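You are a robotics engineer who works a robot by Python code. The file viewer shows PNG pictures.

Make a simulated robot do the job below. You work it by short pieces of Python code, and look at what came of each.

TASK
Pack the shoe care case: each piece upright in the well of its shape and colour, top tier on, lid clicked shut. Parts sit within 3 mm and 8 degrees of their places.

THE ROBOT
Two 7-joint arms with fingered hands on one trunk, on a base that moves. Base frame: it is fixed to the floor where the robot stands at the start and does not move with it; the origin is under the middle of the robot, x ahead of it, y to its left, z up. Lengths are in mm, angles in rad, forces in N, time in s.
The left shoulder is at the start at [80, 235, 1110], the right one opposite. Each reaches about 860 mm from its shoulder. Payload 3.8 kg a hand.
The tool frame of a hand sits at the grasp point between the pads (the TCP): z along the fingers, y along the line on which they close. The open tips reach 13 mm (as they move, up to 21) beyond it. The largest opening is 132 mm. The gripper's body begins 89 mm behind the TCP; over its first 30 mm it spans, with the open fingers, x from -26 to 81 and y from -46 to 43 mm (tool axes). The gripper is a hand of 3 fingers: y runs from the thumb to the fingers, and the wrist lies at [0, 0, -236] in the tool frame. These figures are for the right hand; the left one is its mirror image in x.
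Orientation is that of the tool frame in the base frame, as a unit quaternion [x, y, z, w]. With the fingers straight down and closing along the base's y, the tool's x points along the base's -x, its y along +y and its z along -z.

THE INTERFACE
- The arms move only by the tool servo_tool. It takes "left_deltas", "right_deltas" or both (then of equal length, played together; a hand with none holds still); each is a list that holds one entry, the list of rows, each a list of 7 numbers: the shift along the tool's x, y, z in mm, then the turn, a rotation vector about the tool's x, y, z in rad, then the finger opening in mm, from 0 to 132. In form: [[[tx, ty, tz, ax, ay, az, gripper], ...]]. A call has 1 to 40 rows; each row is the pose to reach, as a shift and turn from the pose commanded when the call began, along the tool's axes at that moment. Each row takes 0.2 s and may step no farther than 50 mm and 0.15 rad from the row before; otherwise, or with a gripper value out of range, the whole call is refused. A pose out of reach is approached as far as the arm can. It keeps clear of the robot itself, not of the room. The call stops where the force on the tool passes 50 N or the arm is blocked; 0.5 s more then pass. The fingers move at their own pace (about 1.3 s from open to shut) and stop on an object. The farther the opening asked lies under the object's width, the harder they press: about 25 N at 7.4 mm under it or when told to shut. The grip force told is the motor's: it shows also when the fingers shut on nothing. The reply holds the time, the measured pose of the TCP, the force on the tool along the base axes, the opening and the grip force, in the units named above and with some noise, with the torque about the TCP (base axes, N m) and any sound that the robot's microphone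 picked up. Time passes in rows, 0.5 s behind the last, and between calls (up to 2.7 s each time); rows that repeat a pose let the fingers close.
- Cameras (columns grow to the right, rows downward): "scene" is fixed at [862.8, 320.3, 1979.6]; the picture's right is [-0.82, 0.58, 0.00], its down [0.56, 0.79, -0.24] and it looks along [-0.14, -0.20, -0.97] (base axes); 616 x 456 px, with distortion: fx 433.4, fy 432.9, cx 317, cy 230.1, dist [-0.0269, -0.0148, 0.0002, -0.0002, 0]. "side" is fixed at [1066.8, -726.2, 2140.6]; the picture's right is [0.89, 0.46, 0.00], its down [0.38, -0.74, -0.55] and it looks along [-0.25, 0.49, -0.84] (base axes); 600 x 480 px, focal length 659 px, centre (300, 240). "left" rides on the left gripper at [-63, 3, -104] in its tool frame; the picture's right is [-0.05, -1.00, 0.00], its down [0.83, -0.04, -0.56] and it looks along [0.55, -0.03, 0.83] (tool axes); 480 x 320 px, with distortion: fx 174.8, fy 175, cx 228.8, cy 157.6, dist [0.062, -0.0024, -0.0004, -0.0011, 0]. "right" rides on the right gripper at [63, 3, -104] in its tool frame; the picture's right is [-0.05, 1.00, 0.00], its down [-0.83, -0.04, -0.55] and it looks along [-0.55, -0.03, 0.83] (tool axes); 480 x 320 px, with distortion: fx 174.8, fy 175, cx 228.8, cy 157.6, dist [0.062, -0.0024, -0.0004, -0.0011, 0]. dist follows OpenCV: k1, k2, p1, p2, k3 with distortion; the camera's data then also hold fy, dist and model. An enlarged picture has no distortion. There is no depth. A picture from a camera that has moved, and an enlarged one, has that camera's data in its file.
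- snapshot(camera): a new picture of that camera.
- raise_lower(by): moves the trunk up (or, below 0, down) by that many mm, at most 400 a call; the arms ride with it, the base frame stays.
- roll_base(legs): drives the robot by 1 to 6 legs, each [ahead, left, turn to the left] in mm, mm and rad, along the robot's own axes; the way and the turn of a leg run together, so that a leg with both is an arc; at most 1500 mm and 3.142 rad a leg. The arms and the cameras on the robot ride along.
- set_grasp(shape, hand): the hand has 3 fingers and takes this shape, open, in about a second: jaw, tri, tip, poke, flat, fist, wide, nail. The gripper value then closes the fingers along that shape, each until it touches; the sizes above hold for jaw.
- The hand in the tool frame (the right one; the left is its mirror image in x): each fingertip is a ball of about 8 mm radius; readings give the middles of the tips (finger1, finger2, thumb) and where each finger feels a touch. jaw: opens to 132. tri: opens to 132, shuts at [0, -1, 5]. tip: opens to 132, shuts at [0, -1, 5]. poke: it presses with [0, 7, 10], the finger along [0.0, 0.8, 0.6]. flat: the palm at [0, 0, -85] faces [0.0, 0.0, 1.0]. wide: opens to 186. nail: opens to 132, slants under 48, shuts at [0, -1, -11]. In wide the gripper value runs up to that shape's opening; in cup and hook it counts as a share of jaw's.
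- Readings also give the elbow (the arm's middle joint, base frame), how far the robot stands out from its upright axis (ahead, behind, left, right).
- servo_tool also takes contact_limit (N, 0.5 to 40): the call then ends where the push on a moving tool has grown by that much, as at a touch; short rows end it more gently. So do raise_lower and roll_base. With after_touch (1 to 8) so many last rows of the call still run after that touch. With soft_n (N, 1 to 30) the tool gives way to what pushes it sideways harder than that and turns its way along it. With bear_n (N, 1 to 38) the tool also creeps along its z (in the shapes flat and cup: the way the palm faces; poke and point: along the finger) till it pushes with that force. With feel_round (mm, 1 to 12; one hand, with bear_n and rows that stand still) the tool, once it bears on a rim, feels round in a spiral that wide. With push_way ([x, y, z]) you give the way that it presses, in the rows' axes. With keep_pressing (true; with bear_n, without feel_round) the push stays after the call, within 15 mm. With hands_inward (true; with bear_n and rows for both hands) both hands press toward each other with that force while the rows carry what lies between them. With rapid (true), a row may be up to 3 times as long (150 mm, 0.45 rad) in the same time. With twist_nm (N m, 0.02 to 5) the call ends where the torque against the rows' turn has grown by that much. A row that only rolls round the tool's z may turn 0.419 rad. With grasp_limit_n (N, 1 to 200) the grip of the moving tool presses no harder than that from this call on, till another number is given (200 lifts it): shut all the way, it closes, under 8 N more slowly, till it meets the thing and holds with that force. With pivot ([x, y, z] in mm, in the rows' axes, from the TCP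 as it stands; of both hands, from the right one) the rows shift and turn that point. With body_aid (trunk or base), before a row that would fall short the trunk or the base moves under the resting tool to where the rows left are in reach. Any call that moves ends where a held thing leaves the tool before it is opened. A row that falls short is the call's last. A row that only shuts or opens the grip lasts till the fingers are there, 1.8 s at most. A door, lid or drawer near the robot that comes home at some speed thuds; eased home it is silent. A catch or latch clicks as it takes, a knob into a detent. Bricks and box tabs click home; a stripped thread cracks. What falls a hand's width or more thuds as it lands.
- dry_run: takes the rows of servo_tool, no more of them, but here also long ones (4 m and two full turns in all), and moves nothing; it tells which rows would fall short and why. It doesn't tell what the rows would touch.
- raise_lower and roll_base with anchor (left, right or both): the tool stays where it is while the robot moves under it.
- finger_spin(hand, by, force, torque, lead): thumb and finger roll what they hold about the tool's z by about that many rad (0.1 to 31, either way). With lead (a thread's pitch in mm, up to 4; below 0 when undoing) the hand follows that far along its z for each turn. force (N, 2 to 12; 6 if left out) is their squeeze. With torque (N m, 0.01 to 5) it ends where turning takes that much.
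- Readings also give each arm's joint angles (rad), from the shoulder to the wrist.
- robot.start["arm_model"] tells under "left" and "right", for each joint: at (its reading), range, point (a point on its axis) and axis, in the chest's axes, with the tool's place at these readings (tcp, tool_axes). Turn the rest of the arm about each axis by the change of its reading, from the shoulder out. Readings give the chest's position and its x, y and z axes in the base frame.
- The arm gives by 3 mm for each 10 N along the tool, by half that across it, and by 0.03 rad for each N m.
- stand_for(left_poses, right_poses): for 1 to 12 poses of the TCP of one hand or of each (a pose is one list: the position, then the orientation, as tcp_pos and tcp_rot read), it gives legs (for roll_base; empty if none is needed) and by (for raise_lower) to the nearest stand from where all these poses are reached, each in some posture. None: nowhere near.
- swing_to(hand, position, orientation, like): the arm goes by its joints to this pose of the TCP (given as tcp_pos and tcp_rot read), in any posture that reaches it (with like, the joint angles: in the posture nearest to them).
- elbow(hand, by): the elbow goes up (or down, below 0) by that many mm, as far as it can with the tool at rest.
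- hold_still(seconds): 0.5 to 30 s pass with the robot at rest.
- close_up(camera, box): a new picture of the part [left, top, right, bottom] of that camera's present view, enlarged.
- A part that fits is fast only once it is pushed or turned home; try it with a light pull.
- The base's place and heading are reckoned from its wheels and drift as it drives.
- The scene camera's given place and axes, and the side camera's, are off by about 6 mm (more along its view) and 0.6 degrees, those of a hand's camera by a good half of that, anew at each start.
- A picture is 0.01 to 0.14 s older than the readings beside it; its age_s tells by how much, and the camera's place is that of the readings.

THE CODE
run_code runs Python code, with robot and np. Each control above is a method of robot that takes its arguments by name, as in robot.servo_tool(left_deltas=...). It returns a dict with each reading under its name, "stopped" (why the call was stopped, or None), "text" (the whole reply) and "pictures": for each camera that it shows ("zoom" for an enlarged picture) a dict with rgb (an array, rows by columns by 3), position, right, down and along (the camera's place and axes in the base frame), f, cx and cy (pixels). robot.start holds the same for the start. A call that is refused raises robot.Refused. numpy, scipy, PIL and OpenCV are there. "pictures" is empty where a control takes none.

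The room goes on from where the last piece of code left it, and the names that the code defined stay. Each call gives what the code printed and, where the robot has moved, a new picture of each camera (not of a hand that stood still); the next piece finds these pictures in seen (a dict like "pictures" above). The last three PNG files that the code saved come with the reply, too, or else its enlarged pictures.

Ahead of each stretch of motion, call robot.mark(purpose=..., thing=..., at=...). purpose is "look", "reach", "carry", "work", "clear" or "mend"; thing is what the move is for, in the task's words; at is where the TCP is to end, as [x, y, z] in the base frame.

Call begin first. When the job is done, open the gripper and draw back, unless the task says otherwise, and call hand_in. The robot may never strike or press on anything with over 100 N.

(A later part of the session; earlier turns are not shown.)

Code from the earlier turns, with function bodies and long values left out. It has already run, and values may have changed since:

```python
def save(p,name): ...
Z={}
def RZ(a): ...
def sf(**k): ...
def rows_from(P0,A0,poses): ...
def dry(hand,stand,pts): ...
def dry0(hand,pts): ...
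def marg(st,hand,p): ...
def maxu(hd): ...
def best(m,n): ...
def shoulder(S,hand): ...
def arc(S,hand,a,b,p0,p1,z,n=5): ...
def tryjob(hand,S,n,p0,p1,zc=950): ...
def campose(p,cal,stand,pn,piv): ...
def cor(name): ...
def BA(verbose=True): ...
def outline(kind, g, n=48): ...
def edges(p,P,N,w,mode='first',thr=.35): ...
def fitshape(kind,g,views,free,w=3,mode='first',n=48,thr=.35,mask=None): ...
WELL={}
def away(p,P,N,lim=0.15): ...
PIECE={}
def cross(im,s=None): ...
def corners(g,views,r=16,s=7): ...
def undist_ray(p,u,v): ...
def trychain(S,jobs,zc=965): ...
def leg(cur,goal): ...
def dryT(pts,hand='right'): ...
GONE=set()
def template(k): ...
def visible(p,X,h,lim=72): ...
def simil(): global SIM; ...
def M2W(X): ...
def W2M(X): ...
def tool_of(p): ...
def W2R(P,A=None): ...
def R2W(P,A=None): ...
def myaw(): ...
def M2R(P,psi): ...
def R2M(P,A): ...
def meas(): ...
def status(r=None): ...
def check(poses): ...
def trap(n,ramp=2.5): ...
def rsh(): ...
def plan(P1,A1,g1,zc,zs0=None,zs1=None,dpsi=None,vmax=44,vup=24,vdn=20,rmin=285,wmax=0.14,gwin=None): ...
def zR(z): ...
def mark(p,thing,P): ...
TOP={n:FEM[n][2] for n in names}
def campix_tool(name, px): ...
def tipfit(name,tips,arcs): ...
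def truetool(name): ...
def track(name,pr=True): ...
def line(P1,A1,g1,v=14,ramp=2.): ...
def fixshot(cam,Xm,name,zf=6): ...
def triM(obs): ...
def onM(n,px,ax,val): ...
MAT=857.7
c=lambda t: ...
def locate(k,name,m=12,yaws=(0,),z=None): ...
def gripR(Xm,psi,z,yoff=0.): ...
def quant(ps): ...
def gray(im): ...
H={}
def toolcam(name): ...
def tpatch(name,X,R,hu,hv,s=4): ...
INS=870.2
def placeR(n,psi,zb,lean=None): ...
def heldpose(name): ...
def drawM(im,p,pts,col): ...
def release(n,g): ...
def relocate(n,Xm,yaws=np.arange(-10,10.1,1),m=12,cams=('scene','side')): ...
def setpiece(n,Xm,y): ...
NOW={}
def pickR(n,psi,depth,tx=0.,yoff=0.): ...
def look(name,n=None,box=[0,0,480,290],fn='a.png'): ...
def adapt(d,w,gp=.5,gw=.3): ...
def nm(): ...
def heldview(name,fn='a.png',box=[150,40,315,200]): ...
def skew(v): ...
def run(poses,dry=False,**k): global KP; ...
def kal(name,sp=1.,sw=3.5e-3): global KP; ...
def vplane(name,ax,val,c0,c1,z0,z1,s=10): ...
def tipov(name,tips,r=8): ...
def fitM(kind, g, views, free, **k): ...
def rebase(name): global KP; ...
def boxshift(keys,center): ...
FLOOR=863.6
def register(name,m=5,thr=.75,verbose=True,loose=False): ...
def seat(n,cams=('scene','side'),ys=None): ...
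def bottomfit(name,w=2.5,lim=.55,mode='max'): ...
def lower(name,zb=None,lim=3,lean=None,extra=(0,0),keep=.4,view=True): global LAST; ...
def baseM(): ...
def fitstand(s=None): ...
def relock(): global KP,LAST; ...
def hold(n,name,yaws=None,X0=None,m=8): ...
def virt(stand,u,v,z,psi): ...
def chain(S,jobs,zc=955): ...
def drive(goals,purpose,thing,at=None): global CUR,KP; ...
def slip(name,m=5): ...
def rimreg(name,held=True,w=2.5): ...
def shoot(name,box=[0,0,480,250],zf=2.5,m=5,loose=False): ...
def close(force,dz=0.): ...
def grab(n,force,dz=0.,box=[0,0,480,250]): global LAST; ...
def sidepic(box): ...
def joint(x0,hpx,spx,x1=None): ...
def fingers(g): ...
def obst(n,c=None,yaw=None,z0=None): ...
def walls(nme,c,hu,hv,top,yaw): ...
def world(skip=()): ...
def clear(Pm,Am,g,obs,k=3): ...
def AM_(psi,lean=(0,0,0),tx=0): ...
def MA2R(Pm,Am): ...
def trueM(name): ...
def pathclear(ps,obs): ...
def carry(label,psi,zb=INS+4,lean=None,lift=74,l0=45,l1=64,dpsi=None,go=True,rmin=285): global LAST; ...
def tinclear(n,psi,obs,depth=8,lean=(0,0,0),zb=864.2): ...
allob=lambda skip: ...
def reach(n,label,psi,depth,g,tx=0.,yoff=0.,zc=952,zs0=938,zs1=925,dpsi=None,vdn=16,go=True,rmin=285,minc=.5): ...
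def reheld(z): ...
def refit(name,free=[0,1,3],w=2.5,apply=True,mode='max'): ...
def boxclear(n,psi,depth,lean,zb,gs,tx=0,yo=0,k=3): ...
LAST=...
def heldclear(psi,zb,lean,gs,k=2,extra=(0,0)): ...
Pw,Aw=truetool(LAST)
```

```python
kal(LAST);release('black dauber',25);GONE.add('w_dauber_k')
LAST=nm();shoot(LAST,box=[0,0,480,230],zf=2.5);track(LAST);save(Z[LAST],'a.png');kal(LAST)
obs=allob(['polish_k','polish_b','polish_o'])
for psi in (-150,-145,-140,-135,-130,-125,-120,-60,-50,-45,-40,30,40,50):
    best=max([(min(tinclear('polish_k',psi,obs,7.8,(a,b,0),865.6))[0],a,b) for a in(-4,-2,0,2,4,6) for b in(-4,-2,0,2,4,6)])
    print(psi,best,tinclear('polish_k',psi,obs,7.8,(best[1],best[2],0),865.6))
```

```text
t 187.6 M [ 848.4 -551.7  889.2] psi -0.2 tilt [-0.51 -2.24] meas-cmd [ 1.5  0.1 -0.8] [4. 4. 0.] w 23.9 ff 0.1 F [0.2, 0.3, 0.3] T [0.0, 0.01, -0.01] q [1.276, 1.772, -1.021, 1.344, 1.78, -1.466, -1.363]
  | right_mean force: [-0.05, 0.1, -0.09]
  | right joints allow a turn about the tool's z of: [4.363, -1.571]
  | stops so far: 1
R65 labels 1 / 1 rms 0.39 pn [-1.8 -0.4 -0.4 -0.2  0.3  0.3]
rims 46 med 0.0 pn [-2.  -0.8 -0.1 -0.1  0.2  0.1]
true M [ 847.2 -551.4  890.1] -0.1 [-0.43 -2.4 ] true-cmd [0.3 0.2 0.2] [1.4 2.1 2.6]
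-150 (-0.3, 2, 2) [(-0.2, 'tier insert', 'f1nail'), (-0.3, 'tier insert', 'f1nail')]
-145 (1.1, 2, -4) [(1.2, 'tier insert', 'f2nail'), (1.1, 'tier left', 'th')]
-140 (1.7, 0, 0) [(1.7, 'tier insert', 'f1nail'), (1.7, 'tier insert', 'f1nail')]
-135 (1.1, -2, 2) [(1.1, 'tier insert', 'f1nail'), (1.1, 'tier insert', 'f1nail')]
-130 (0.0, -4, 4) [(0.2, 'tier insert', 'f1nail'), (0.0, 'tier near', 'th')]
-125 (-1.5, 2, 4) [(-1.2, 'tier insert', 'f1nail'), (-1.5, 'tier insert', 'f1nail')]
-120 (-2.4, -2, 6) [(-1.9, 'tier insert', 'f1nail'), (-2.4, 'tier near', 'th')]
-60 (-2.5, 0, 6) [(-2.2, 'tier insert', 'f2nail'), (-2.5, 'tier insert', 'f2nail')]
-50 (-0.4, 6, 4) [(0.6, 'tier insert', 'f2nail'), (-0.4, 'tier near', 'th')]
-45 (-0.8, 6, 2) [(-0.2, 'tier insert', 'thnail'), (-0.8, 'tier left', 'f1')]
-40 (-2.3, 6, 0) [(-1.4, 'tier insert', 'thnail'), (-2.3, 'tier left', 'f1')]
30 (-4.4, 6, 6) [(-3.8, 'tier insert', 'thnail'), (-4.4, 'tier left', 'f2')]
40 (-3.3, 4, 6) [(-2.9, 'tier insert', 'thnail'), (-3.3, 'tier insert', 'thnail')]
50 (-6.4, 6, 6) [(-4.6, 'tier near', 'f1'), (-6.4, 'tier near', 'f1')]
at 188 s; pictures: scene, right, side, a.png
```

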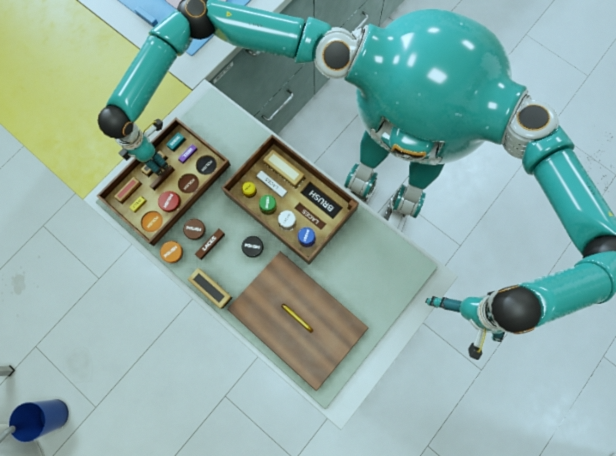

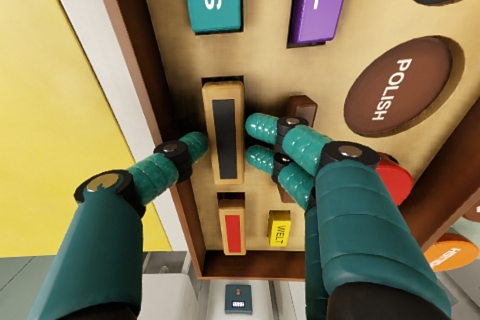

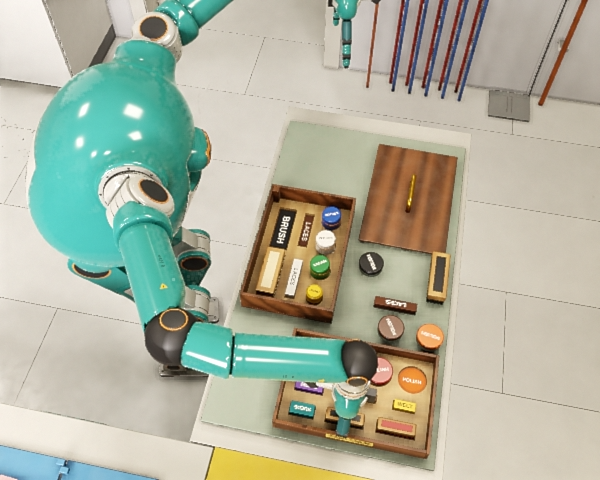

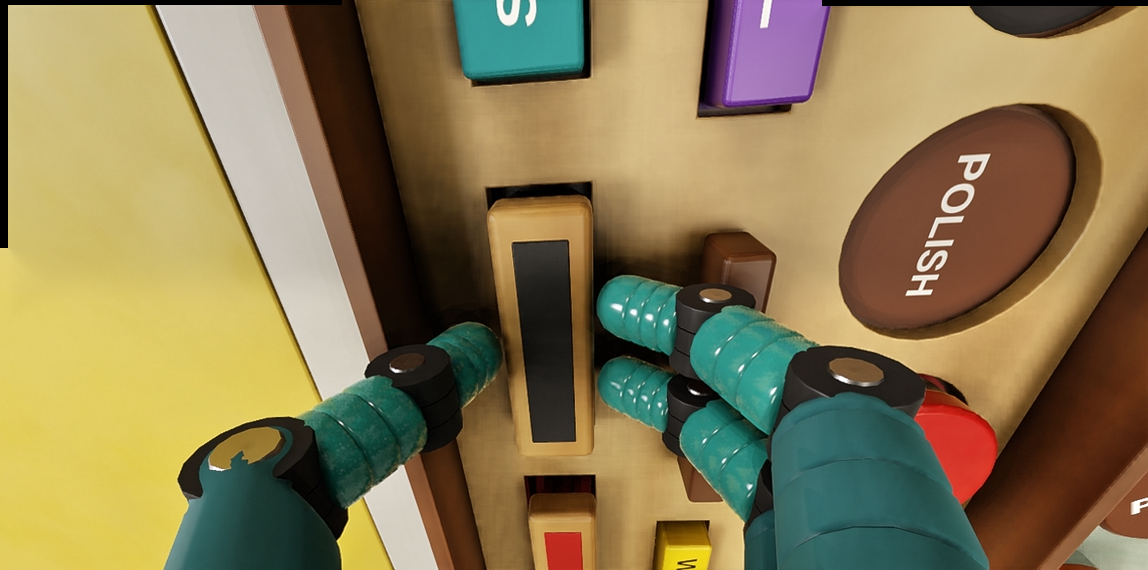

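```python
print(NOW['polish_k'])
for psi in (0,-10,-20,-30):
    ps=reach('polish_k','black polish tin',psi,7.6,68,yoff=.7,go=False)
```

```text
(array([ 844.57848404, -190.81436515,  879.93139525]), 0.0, array([ 844.56304579, -191.01020755,  879.93139525]))
18 every row is in reach [(1.8, 'tier right', 'th', 0), (6.3, 'mat', 'f1nail', 17), (7.6, 'polish_k', 'f2', 16), (34.3, 'handle', 'f2nail', 3)]
18 every row is in reach [(1.8, 'tier right', 'th', 0), (6.3, 'mat', 'f1nail', 17), (7.6, 'polish_k', 'f2', 16), (34.3, 'handle', 'f2nail', 3)]
18 every row is in reach [(1.8, 'tier right', 'th', 0), (6.3, 'mat', 'f1nail', 17), (7.6, 'polish_k', 'f1', 16), (34.3, 'handle', 'f2nail', 3)]
18 every row is in reach [(1.8, 'tier right', 'th', 0), (6.3, 'mat', 'f1nail', 17), (7.6, 'polish_k', 'f1', 16), (30.4, 'case far', 'th', 13)]
at 188 s; pictures: scene, side
```

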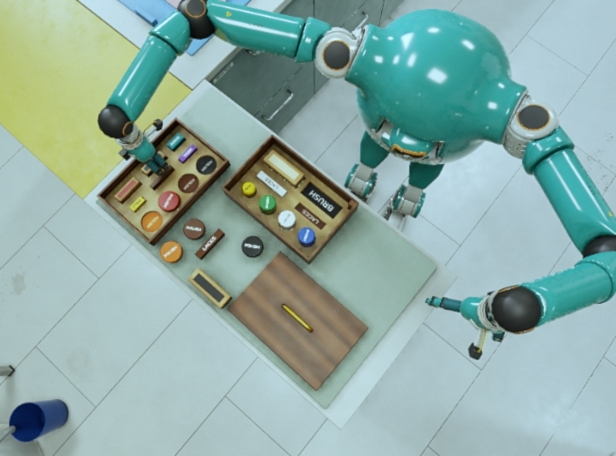

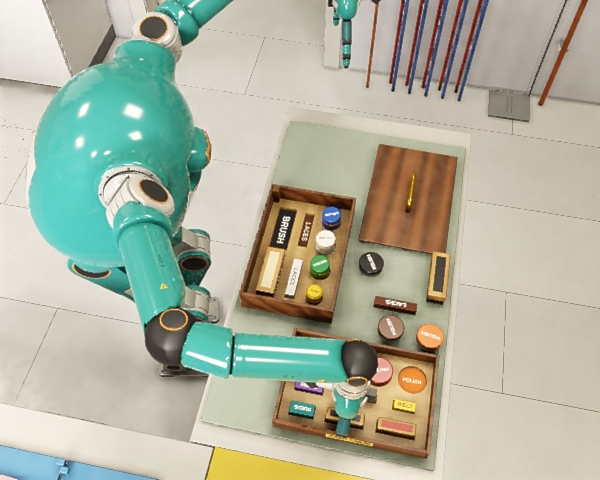

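```python
ps=reach('polish_k','black polish tin',-40,7.5,68,yoff=.7,zc=945,zs0=925,zs1=925)
if ps is None:
    LAST=nm();look(LAST,'polish_k');kal(LAST)
    g0=np.r_[WELL['dauber_k'][:2],TOP['dauber_k']-MAT+FLOOR,WELL['dauber_k'][3],PIECE['dauber_k'][5],PIECE['dauber_k'][4]]
    for cam in('scene','side'): fixshot(cam,g0[:3],'f_'+cam)
    g,e,k=fitM('r',g0,['f_scene','f_side'],[0,1,2,3],w=2.5,mode='max',n=120);print('dauber_k minus seated',(g-g0).round(2),e)
```

```text
18 every row is in reach [(1.8, 'tier right', 'th', 0), (6.4, 'mat', 'f1nail', 17), (7.6, 'polish_k', 'f1', 16), (22.5, 'case far', 'th', 14)]
t 191.5 M [ 844.4 -190.2  876.6] psi -39.7 tilt [-0.05 -0.1 ] meas-cmd [-0.   1.1 -0.3] [-2.  0.  6.] w 67.8 ff 0.0 F [-1.0, -0.6, -0.2] T [-0.02, 0.02, 0.01] q [1.632, 1.18, -1.08, 1.637, 1.573, -1.618, 0.216]
  | right joints allow a turn about the tool's z of: [2.793, -3.142]
  | stops so far: 1
R66 labels 2 / 2 rms 0.2 pn [-0.7 -0.4 -0.4 -0.   0.3 -0.3]
rims: too few
true M [ 844.3 -190.3  877. ] -39.77 [ 0.06 -0.08] true-cmd [-0.1  1.1  0.2] [-1.1 -1.4  4. ]
label score 0.97 yaw 0.0 centre in tool [-0.8 -0.1 -2.9] moved [ 0.3 -0.1 -0. ]
dauber_k minus seated [-0.15  0.92  0.27 -0.01  0.    0.  ] 0.0981693062804978
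at 192 s; pictures: scene, right, side, a.png
```

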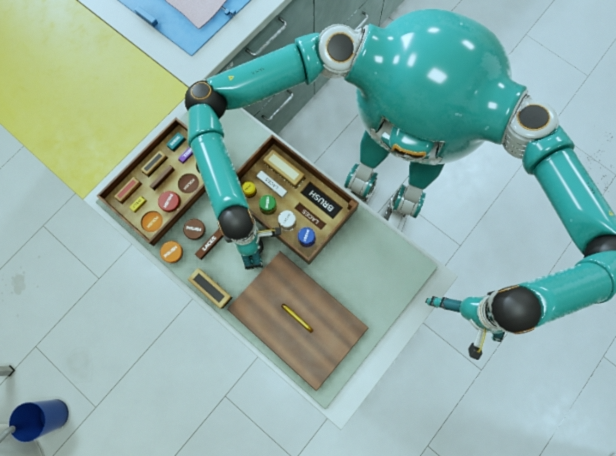

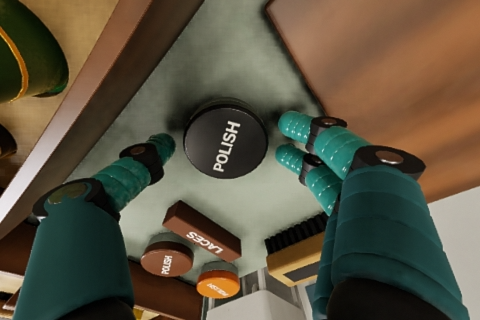

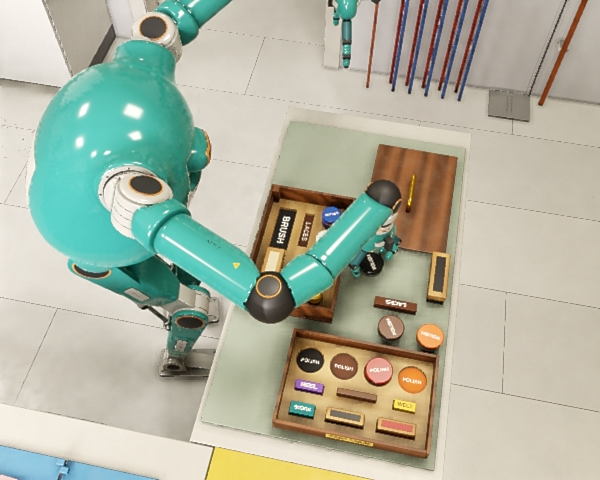

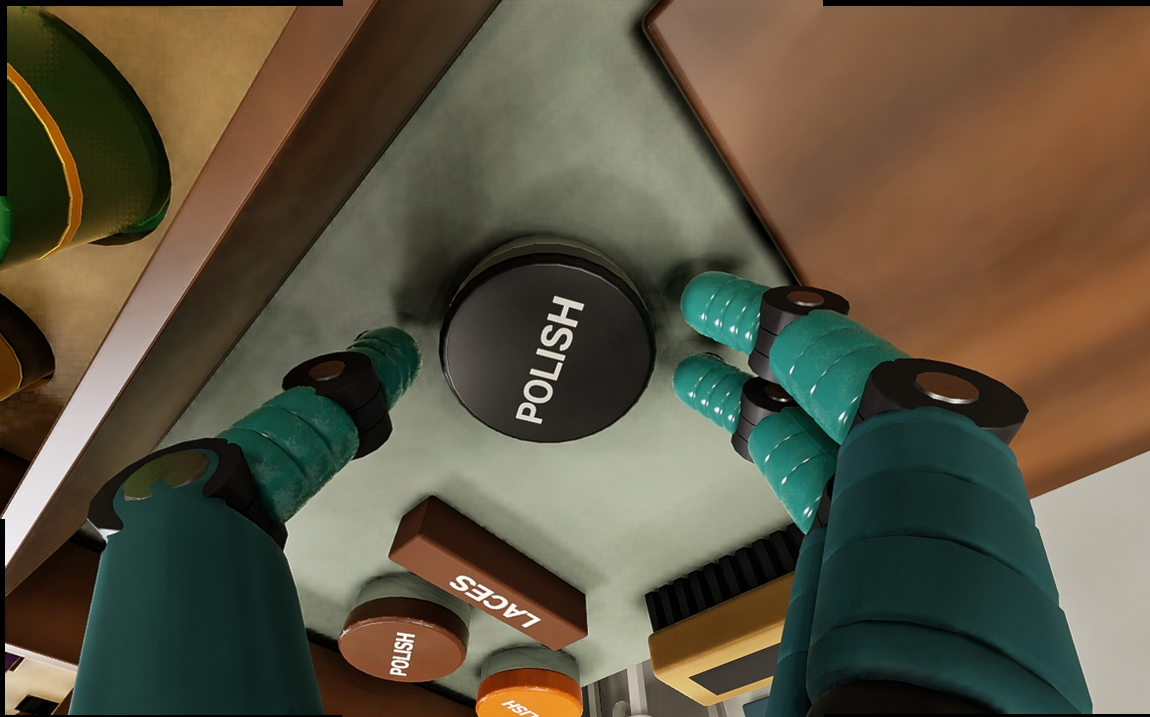

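```python
print(grab('polish_k',7.5)); save(Z[LAST],'a.png')
for psi in (-142,-140,-138):
    for lean in [(0,0,0),(1.5,1.5,0)]: print(psi,lean,heldclear(psi,865.4,lean,[50,56],k=3))
```

```text
t 192.8 M [ 844.3 -190.5  876.7] psi -39.9 tilt [-0.15 -0.05] meas-cmd [ 0.   0.7 -0.2] [-1.  3.  2.] w 49.8 ff 7.6 F [0.2, -0.1, -0.3] T [0.03, -0.02, 0.02] q [1.632, 1.182, -1.08, 1.637, 1.573, -1.618, 0.216]
  | right_mean force: [0.06, 0.0, 0.02]
  | right_touch: [[10.2, 27.2, 4.8], [-10.0, 26.8, 4.9], [-0.9, -27.4, 3.9]]
  | right joints allow a turn about the tool's z of: [2.793, -3.142]
  | stops so far: 1
[[11.5, 32.1, 4.8], [-11.7, 32.8, 5.2], [-0.3, -34.2, 4.2]]
no labels
rims: too few
true M [ 845.1 -190.3  877.4] -39.77 [ 0.07 -0.07] true-cmd [0.7 1.1 0.5] [-0.8 -1.4  3.7]
held polish_k score 0.98 yaw 0.0 centre in tool [-1.3  0.7 -2.5] moved [2.  0.2 0. ]
True
-142 (0, 0, 0) [[(2.1, 'tier left', 'th'), (2.2, 'tier insert', 'f1nail'), (6.2, 'tier near', 'th')], [(0.5, 'tier left', 'th'), (2.2, 'tier insert', 'f1nail'), (5.0, 'tier near', 'th')]]
-142 (1.5, 1.5, 0) [[(0.8, 'tier insert', 'f1nail'), (3.4, 'tier left', 'th'), (7.4, 'tier near', 'th')], [(0.7, 'tier insert', 'f1nail'), (1.8, 'tier left', 'th'), (5.9, 'heel', 'f2')]]
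-140 (0, 0, 0) [[(2.2, 'tier insert', 'f1nail'), (2.9, 'tier left', 'th'), (5.1, 'tier near', 'th')], [(1.4, 'tier left', 'th'), (2.2, 'tier insert', 'f1nail'), (3.8, 'tier near', 'th')]]
-140 (1.5, 1.5, 0) [[(0.8, 'tier insert', 'f1nail'), (4.2, 'tier left', 'th'), (6.3, 'tier near', 'th')], [(0.7, 'tier insert', 'f1nail'), (2.6, 'tier left', 'th'), (5.0, 'tier near', 'th')]]
-138 (0, 0, 0) [[(2.2, 'tier insert', 'f1nail'), (3.8, 'tier left', 'th'), (4.0, 'tier near', 'th')], [(2.2, 'tier insert', 'f1nail'), (2.3, 'tier left', 'th'), (2.6, 'tier near', 'th')]]
-138 (1.5, 1.5, 0) [[(0.8, 'tier insert', 'f1nail'), (5.1, 'tier left', 'th'), (5.3, 'tier near', 'th')], [(0.7, 'tier insert', 'f1nail'), (3.6, 'tier left', 'th'), (3.9, 'tier near', 'th')]]
at 193 s; pictures: scene, right, side, a.png
```

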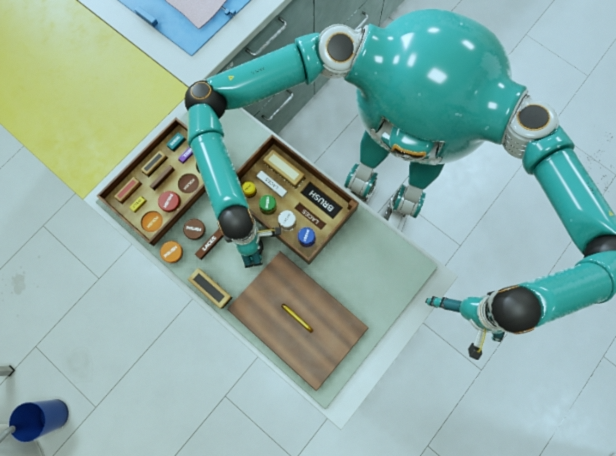

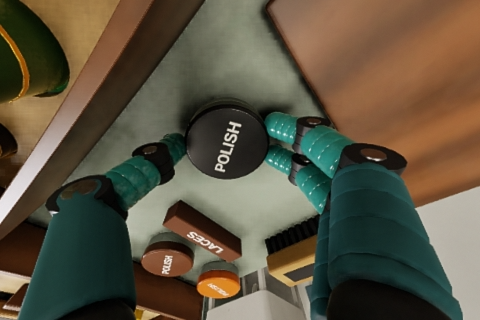

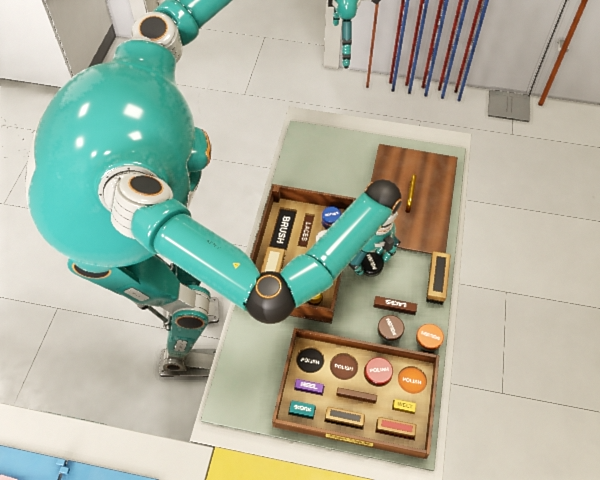

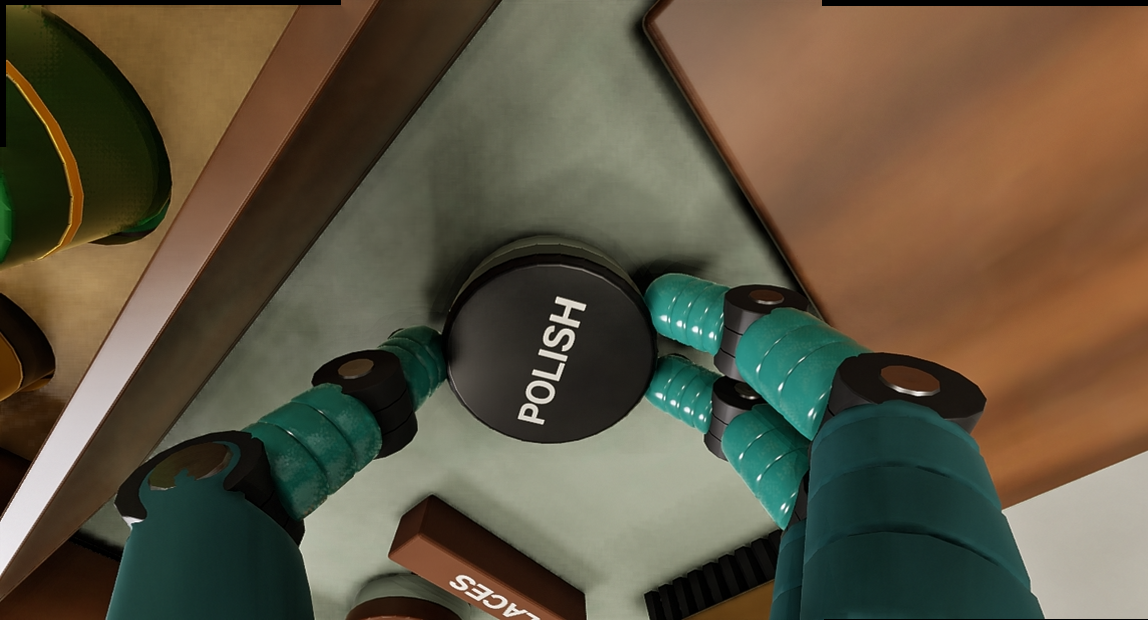

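```python
reheld(-2.9)
ps=carry('black polish tin',-138,zb=INS+4,lift=72,l0=40,l1=56)
```

```text
[-1.1  0.7 -2.9]
22 every row is in reach [(6.0, 'tier near', 'th', 21), (9.3, 'mat', 'thnail', 0), (21.1, 'case far', 'thnail', 7), (21.1, 'case right', 'thnail', 11)]
t 197.5 M [ 758.  -443.5  891.9] psi -138.2 tilt [-0.08 -0.14] meas-cmd [ 1.  -0.3 -1.6] [-1. -0. -4.] w 48.8 ff 7.5 F [1.0, -0.4, -0.1] T [0.0, -0.02, -0.04] q [1.386, 1.991, -1.129, 1.953, 1.847, -1.326, 1.45]
  | right_touch: [[10.7, 25.7, 4.6], [-10.0, 27.2, 5.8], [-1.2, -27.5, 3.6]]
  | right joints allow a turn about the tool's z of: [1.571, -4.363]
  | stops so far: 1
R68 labels 1 / 1 rms 0.28 pn [-1.9  0.2 -0.3  0.1  0.4 -0.1]
rims 40 med 0.03 pn [-2.1  0.3  0.1  0.1  0.2  0.1]
true M [ 756.2 -442.2  892.5] -138.01 [-0.27 -0.08] true-cmd [-1.1  0.5 -1. ] [-1.1  3.2 -0.2]
slip score 0.98 yaw 0.0 shift in tool [-0.19  0.16  0.  ]
underside minus well [-1.01  0.46] z 873.2 yaw -8.24 lean [0.2  0.01]
at 198 s; pictures: scene, right, side, a.png
```

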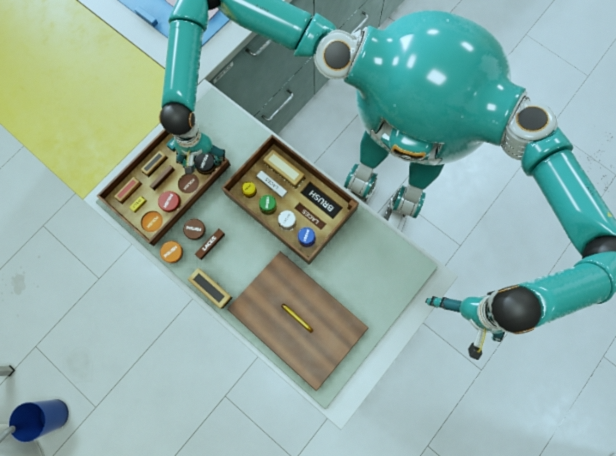

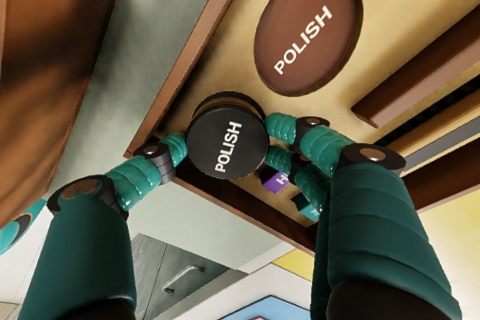

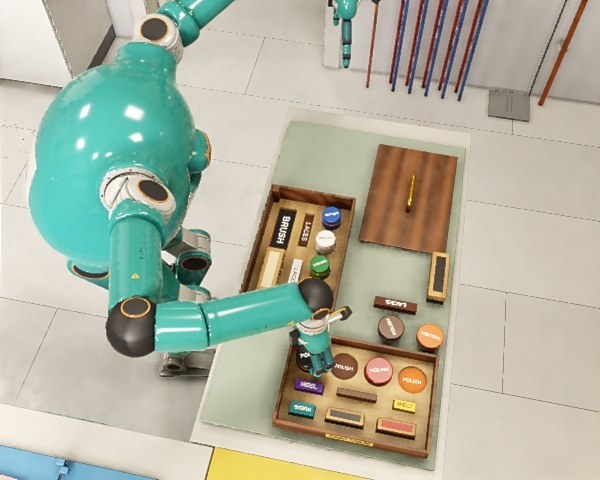

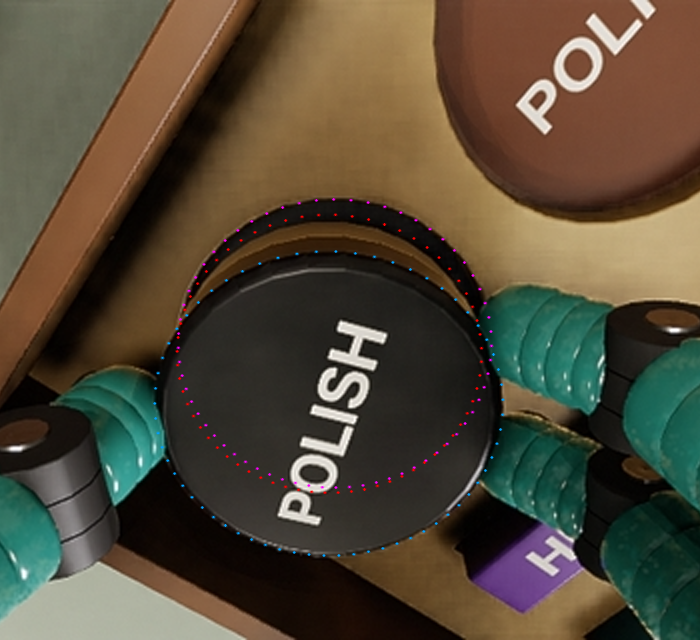

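```python
r=lower(LAST,865.0,3,keep=.6)
Pw,Aw=truetool(LAST);print([clear(W2M(Pw),RZ(-myaw())@Aw,gg,world([H['n']]),3) for gg in(49,56)])
```

```text
underside minus well [-1.01  0.46] z 873.2 yaw -8.24 lean [0.2  0.01]
move [ 0.7 -0.  -8.4] [ 0. -0.  0.]
t 198.8 M [ 759.4 -444.7  884.2] psi -138.3 tilt [-0.14  0.08] meas-cmd [ 2.  -1.2 -0.7] [ 2.  1. -5.] w 48.8 ff 7.1 F [-0.1, -0.1, -0.2] T [-0.04, 0.0, 0.01] q [1.372, 1.979, -1.138, 1.946, 1.836, -1.309, 1.449]
  | right_touch: [[9.5, 26.6, 5.5], [-9.2, 26.7, 5.3], [-1.1, -27.2, 4.2]]
  | right joints allow a turn about the tool's z of: [1.571, -4.363]
  | stops so far: 1
R69 labels 1 / 1 rms 0.31 pn [-1.4  0.6 -0.4  0.2  0.3 -0. ]
rims 32 med 0.09 pn [-1.5  0.7 -0.6  0.2  0.2 -0.2]
true M [ 758.5 -443.2  884.5] -138.01 [-0.19 -0.04] true-cmd [ 0.8  0.1 -0.4] [-0.1  1.8 -0.1]
slip score 0.98 yaw 0.0 shift in tool [0. 0. 0.]
underside minus well [ 1.32 -0.51] z 865.2 yaw -8.24 lean [ 0.11 -0.02]
[[(1.5, 'tier insert', 'f1nail'), (4.3, 'tier left', 'th'), (5.3, 'tier near', 'th')], [(1.5, 'tier insert', 'f1nail'), (2.6, 'tier left', 'th'), (3.8, 'tier near', 'th')]]
at 199 s; pictures: scene, right, side, a.png
```

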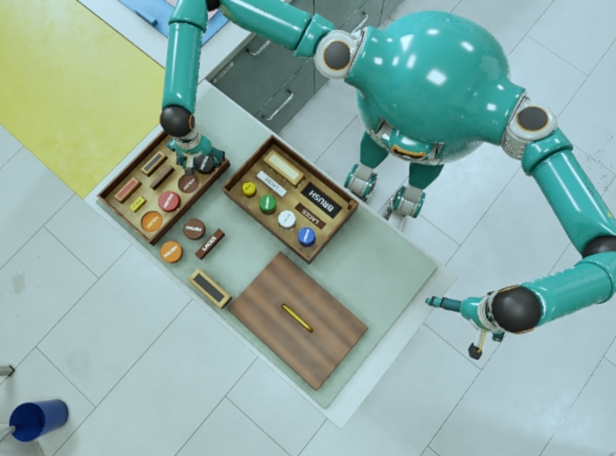

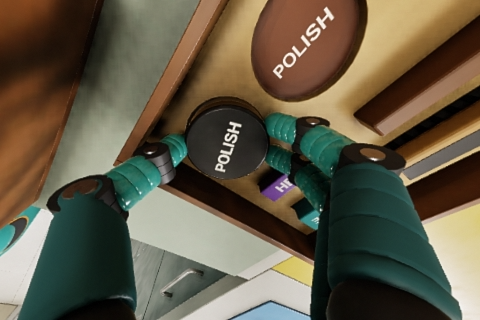

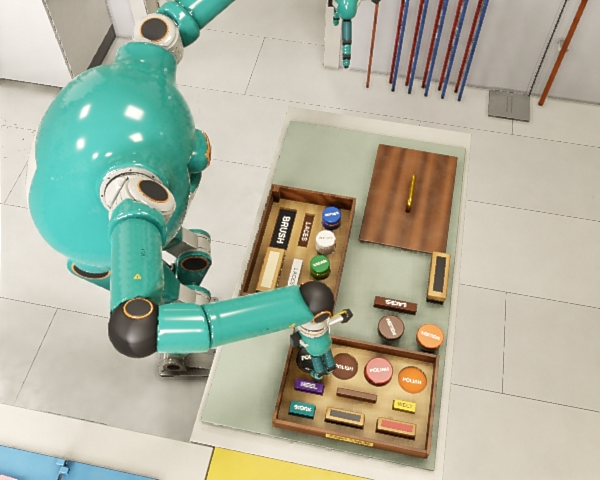

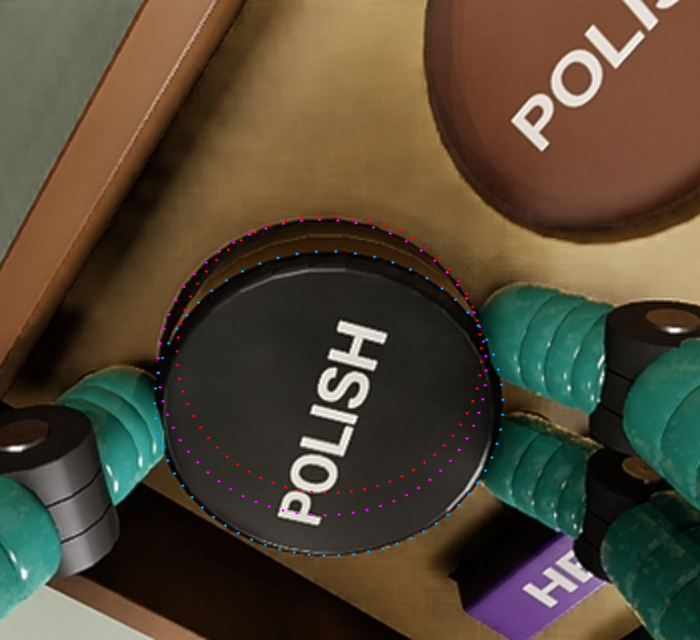

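```python
kal(LAST);release('black polish tin',56.5);GONE.add('w_polish_k')
LAST=nm();shoot(LAST,box=[0,0,480,230],zf=2.5);track(LAST);save(Z[LAST],'a.png');kal(LAST)
obs=allob(['polish_b','polish_o'])
for psi in (-155,-150,-145,-140,-135,-130,-125,-120,-60,-50,-45,-40,-30):
    best=max([(min(tinclear('polish_b',psi,obs,7.6,(a,b,0),865.6))[0],a,b) for a in(-2,0,2,4,6) for b in(-4,-2,0,2,4)])
    print(psi,best,tinclear('polish_b',psi,obs,7.6,(best[1],best[2],0),865.6))
c=NOW['polish_b'][0];ob=[o for o in world() if o[0] not in('polish_b','mat')]
for psi in range(-150,-50,10):
    A=AM_(psi);print(psi,[clear(np.r_[c[:2],TOP['polish_b']-7.6]-A@[0,.7,4.6],A,gg,ob,2) for gg in (64,)])
```

```text
t 199.9 M [ 759.3 -444.5  884.6] psi -138.1 tilt [-0.11 -0.03] meas-cmd [ 1.8 -1.1 -0.3] [ 0.  0. -1.] w 56.3 ff 0.1 F [-0.6, 0.2, 0.5] T [0.01, 0.0, -0.01] q [1.374, 1.981, -1.138, 1.946, 1.836, -1.309, 1.449]
  | right_mean force: [0.06, 0.13, -0.27]
  | right joints allow a turn about the tool's z of: [1.571, -4.363]
  | stops so far: 1
R70 labels 1 / 1 rms 0.31 pn [-1.4  0.6 -0.4  0.2  0.3 -0. ]
rims 28 med 0.05 pn [-1.5  0.7 -0.6  0.2  0.2 -0. ]
true M [ 758.5 -443.1  884.9] -137.98 [-0.17 -0.05] true-cmd [ 0.7  0.1 -0. ] [-0.1  1.3  0.3]
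-155 (-2.2, 2, -2) [(-0.4, 'handle', 'f2'), (-2.2, 'handle', 'f2')]
-150 (-1.2, 2, -4) [(0.6, 'handle', 'f2'), (-1.2, 'handle', 'f2')]
-145 (0.3, 0, 2) [(0.8, 'tier insert', 'f1nail'), (0.3, 'tier left', 'th')]
-140 (1.9, 0, 0) [(1.9, 'tier insert', 'f1nail'), (1.9, 'tier insert', 'f1nail')]
-135 (1.9, 0, 0) [(1.9, 'tier insert', 'f1nail'), (1.9, 'tier insert', 'f1nail')]
-130 (1.5, 2, -2) [(1.5, 'tier insert', 'f2nail'), (1.5, 'tier insert', 'f2nail')]
-125 (0.4, 4, -4) [(1.2, 'tier insert', 'thnail'), (0.4, 'polish_r', 'f1')]
-120 (-1.3, 6, -4) [(0.6, 'polish_r', 'f1'), (-1.3, 'polish_r', 'f1')]
-60 (-1.6, -2, -4) [(0.2, 'tier insert', 'thnail'), (-1.6, 'polish_r', 'f2')]
-50 (-0.1, 4, 0) [(0.2, 'tier insert', 'thnail'), (-0.1, 'tier left', 'f1')]
-45 (-0.8, 6, 2) [(-0.0, 'tier insert', 'thnail'), (-0.8, 'tier left', 'f1')]
-40 (-2.2, 6, 0) [(-1.2, 'tier insert', 'thnail'), (-2.2, 'tier left', 'f1')]
-30 (-4.4, 6, -4) [(-2.9, 'tier insert', 'thnail'), (-4.4, 'tier left', 'f1')]
-150 [[(-4.8, 'tier left', 'f2'), (2.8, 'laces_b', 'th')]]
-140 [[(-1.5, 'tier left', 'f2'), (7.1, 'laces_b', 'th')]]
-130 [[(3.1, 'tier left', 'f2'), (8.3, 'polish_o', 'f1')]]
-120 [[(3.6, 'polish_o', 'f1'), (9.0, 'tier left', 'f2')]]
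-110 [[(1.4, 'polish_o', 'f1'), (16.1, 'tier left', 'f2')]]
-100 [[(2.0, 'polish_o', 'f1'), (24.1, 'tier left', 'f2')]]
-90 [[(3.6, 'polish_o', 'f2'), (27.6, 'laces_b', 'f1')]]
-80 [[(1.4, 'polish_o', 'f2'), (20.4, 'laces_b', 'f1')]]
-70 [[(2.0, 'polish_o', 'f2'), (13.7, 'laces_b', 'f1')]]
-60 [[(5.3, 'polish_o', 'f2'), (7.8, 'laces_b', 'f1')]]
at 200 s; pictures: scene, right, side, a.png
```

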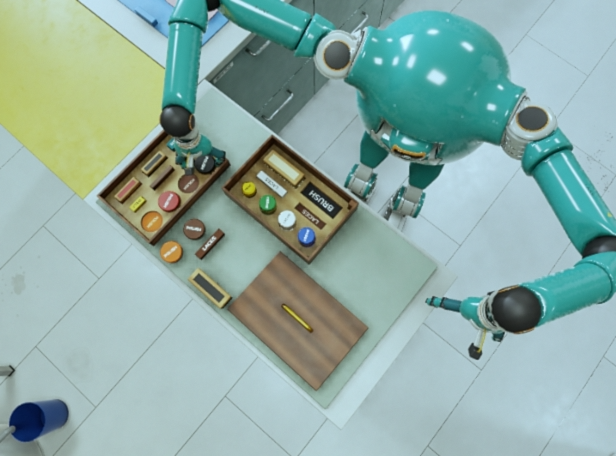

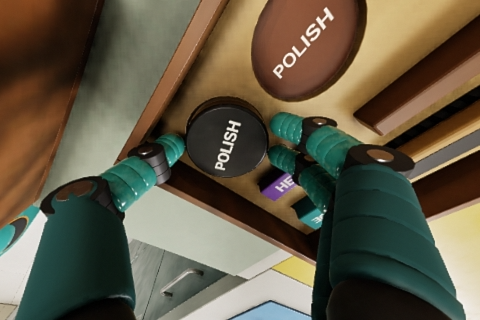

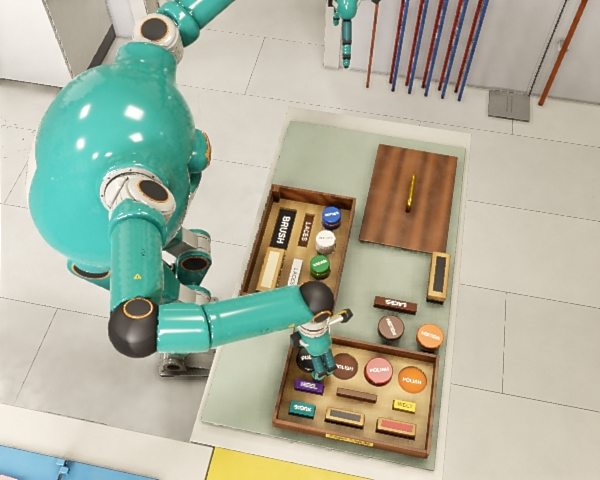

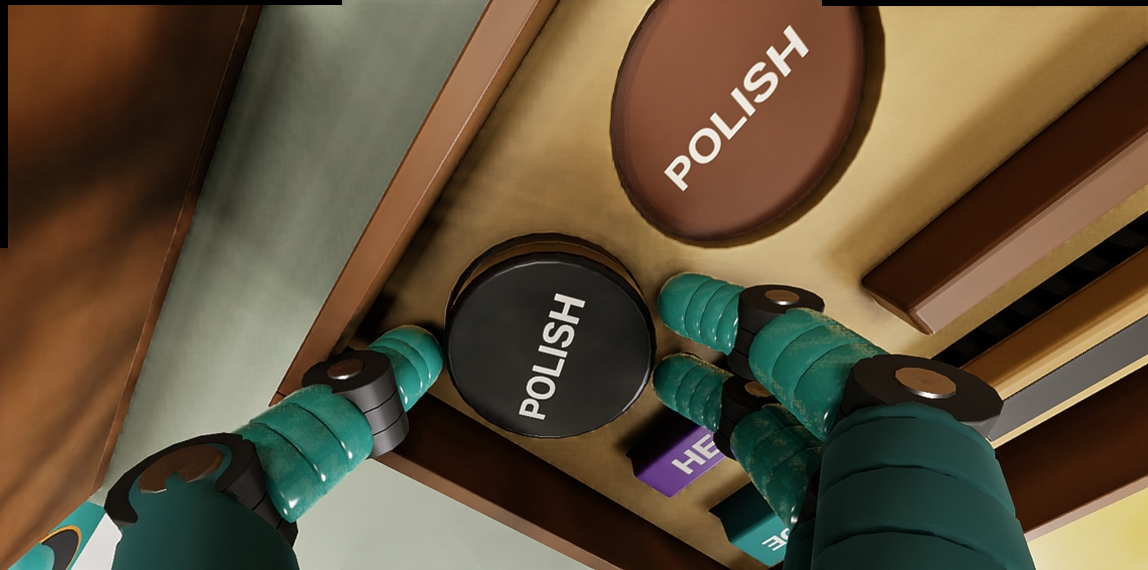

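```python
ps=reach('polish_b','brown polish tin',-124.5,7.5,64,yoff=.7,zc=930,zs0=914,zs1=916,vdn=14)
if ps is None:
    LAST=nm();look(LAST,'polish_b');kal(LAST);seat('polish_k')
```

```text
13 every row is in reach [(3.1, 'tier left', 'th', 0), (5.4, 'polish_o', 'f1', 12), (5.7, 'polish_b', 'f1', 11), (17.3, 'case far', 'thnail', 5)]
t 202.9 M [ 909.2 -339.1  876. ] psi -124.6 tilt [-0.11 -0.04] meas-cmd [ 0.5  0.5 -0.9] [-1.  2. -2.] w 64.0 ff 0.1 F [0.6, 0.7, -0.5] T [0.01, -0.02, -0.01] q [1.59, 1.375, -1.11, 1.361, 1.634, -1.566, 1.236]
  | right joints allow a turn about the tool's z of: [1.745, -4.189]
  | stops so far: 1
R71 labels 3 / 3 rms 0.42 pn [-0.4 -0.3  0.4 -0.6  0.2 -0.2]
rims 26 med 0.1 pn [-0.4 -0.3  0.4 -0.1 -0.2 -0.4]
true M [ 907.6 -339.5  876.1] -124.54 [-0.07 -0.13] true-cmd [-1.  -0.3 -0.7] [-2.5  0.6 -0.7]
label score 0.98 yaw 0.0 centre in tool [ 0.6  1.5 -3.8] moved [-0.  0.  0.]
polish_k yaw 262.0 top minus seated [ 1.1 -0.   0.2] [0.0, 0.0]
at 203 s; pictures: scene, right, side, a.png
```

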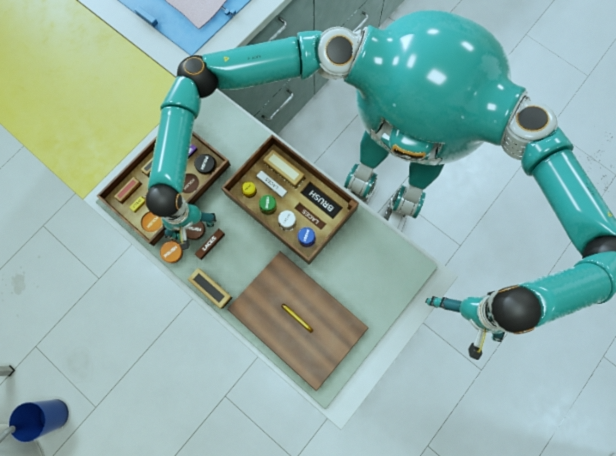

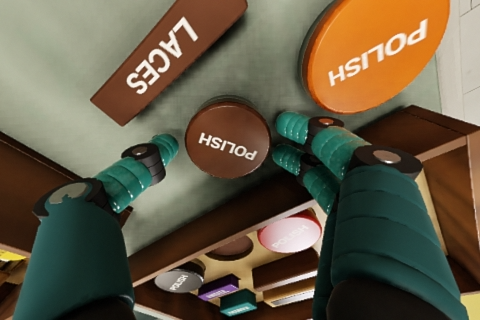

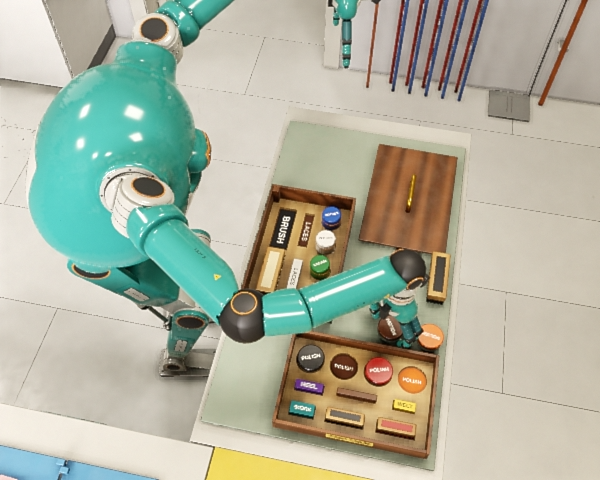

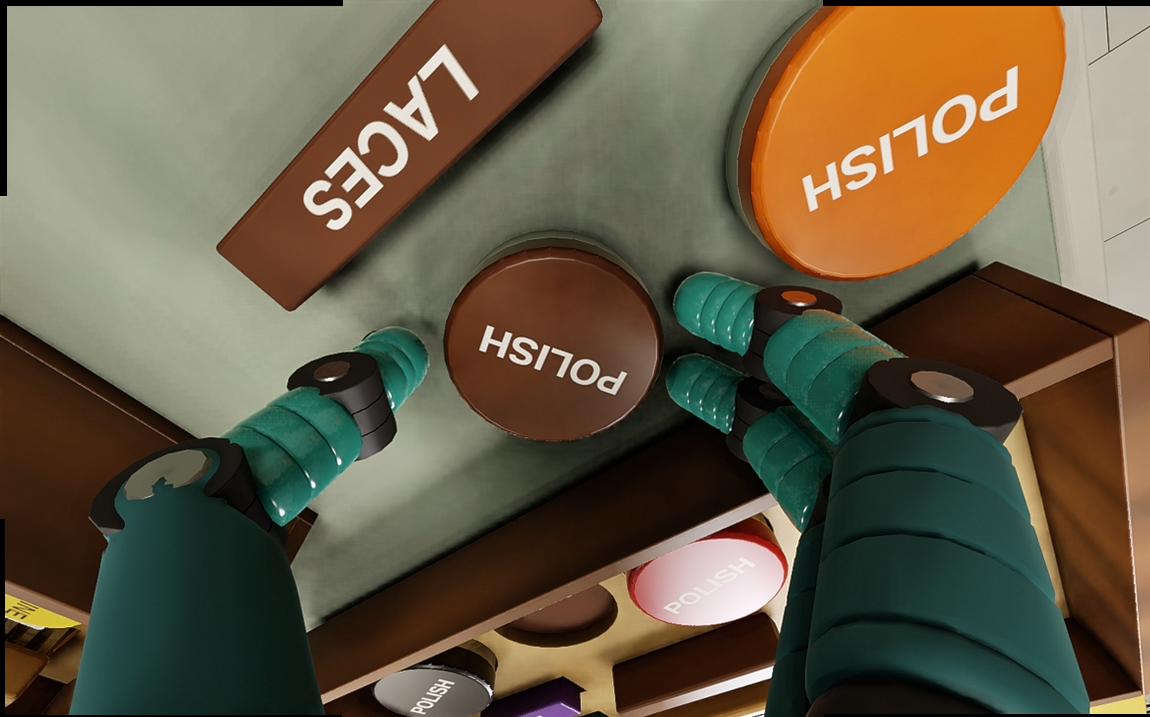

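```python
print(grab('polish_b',7.5,dz=.6)); save(Z[LAST],'a.png')
for psi in (-140,-137,-134):
    print(psi,heldclear(psi,865.4,(0,0,0),[56],k=4))
```

```text
t 204.1 M [ 909.6 -339.8  876.6] psi -124.6 tilt [-0.11 -0.04] meas-cmd [ 1.2 -0.  -0.8] [-1.  2. -2.] w 50.1 ff 7.6 F [-0.5, -0.5, -0.1] T [0.0, 0.01, -0.01] q [1.593, 1.372, -1.11, 1.358, 1.632, -1.569, 1.234]
  | right_touch: [[9.4, 27.2, 4.3], [-9.3, 26.6, 5.1], [0.7, -26.7, 4.1]]
  | right joints allow a turn about the tool's z of: [1.745, -4.189]
  | stops so far: 1
[[11.1, 32.9, 5.3], [-12.4, 33.1, 5.7], [0.2, -34.6, 3.8]]
R72 labels 2 / 2 rms 0.59 pn [-0.4 -0.1  1.  -0.1 -0.  -0.5]
rims: too few
true M [ 908.4 -338.8  876.8] -124.44 [-0.09 -0.04] true-cmd [-0.2  0.6 -0.5] [-0.8  1.3  1. ]
held polish_b score 0.98 yaw -0.25 centre in tool [-0.3  1.2 -3.1] moved [0.1 0.1 0. ]
True
-140 [[(1.5, 'tier left', 'th'), (1.6, 'tier insert', 'f1nail'), (3.1, 'handle', 'f2'), (6.0, 'polish_r', 'f1')]]
-137 [[(1.6, 'tier insert', 'f1nail'), (3.0, 'tier left', 'th'), (4.1, 'polish_r', 'f1'), (4.2, 'handle', 'f2')]]
-134 [[(1.6, 'tier insert', 'f1nail'), (2.4, 'polish_r', 'f1'), (4.5, 'tier left', 'th'), (5.3, 'handle', 'f2')]]
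at 204 s; pictures: scene, right, side, a.png
```

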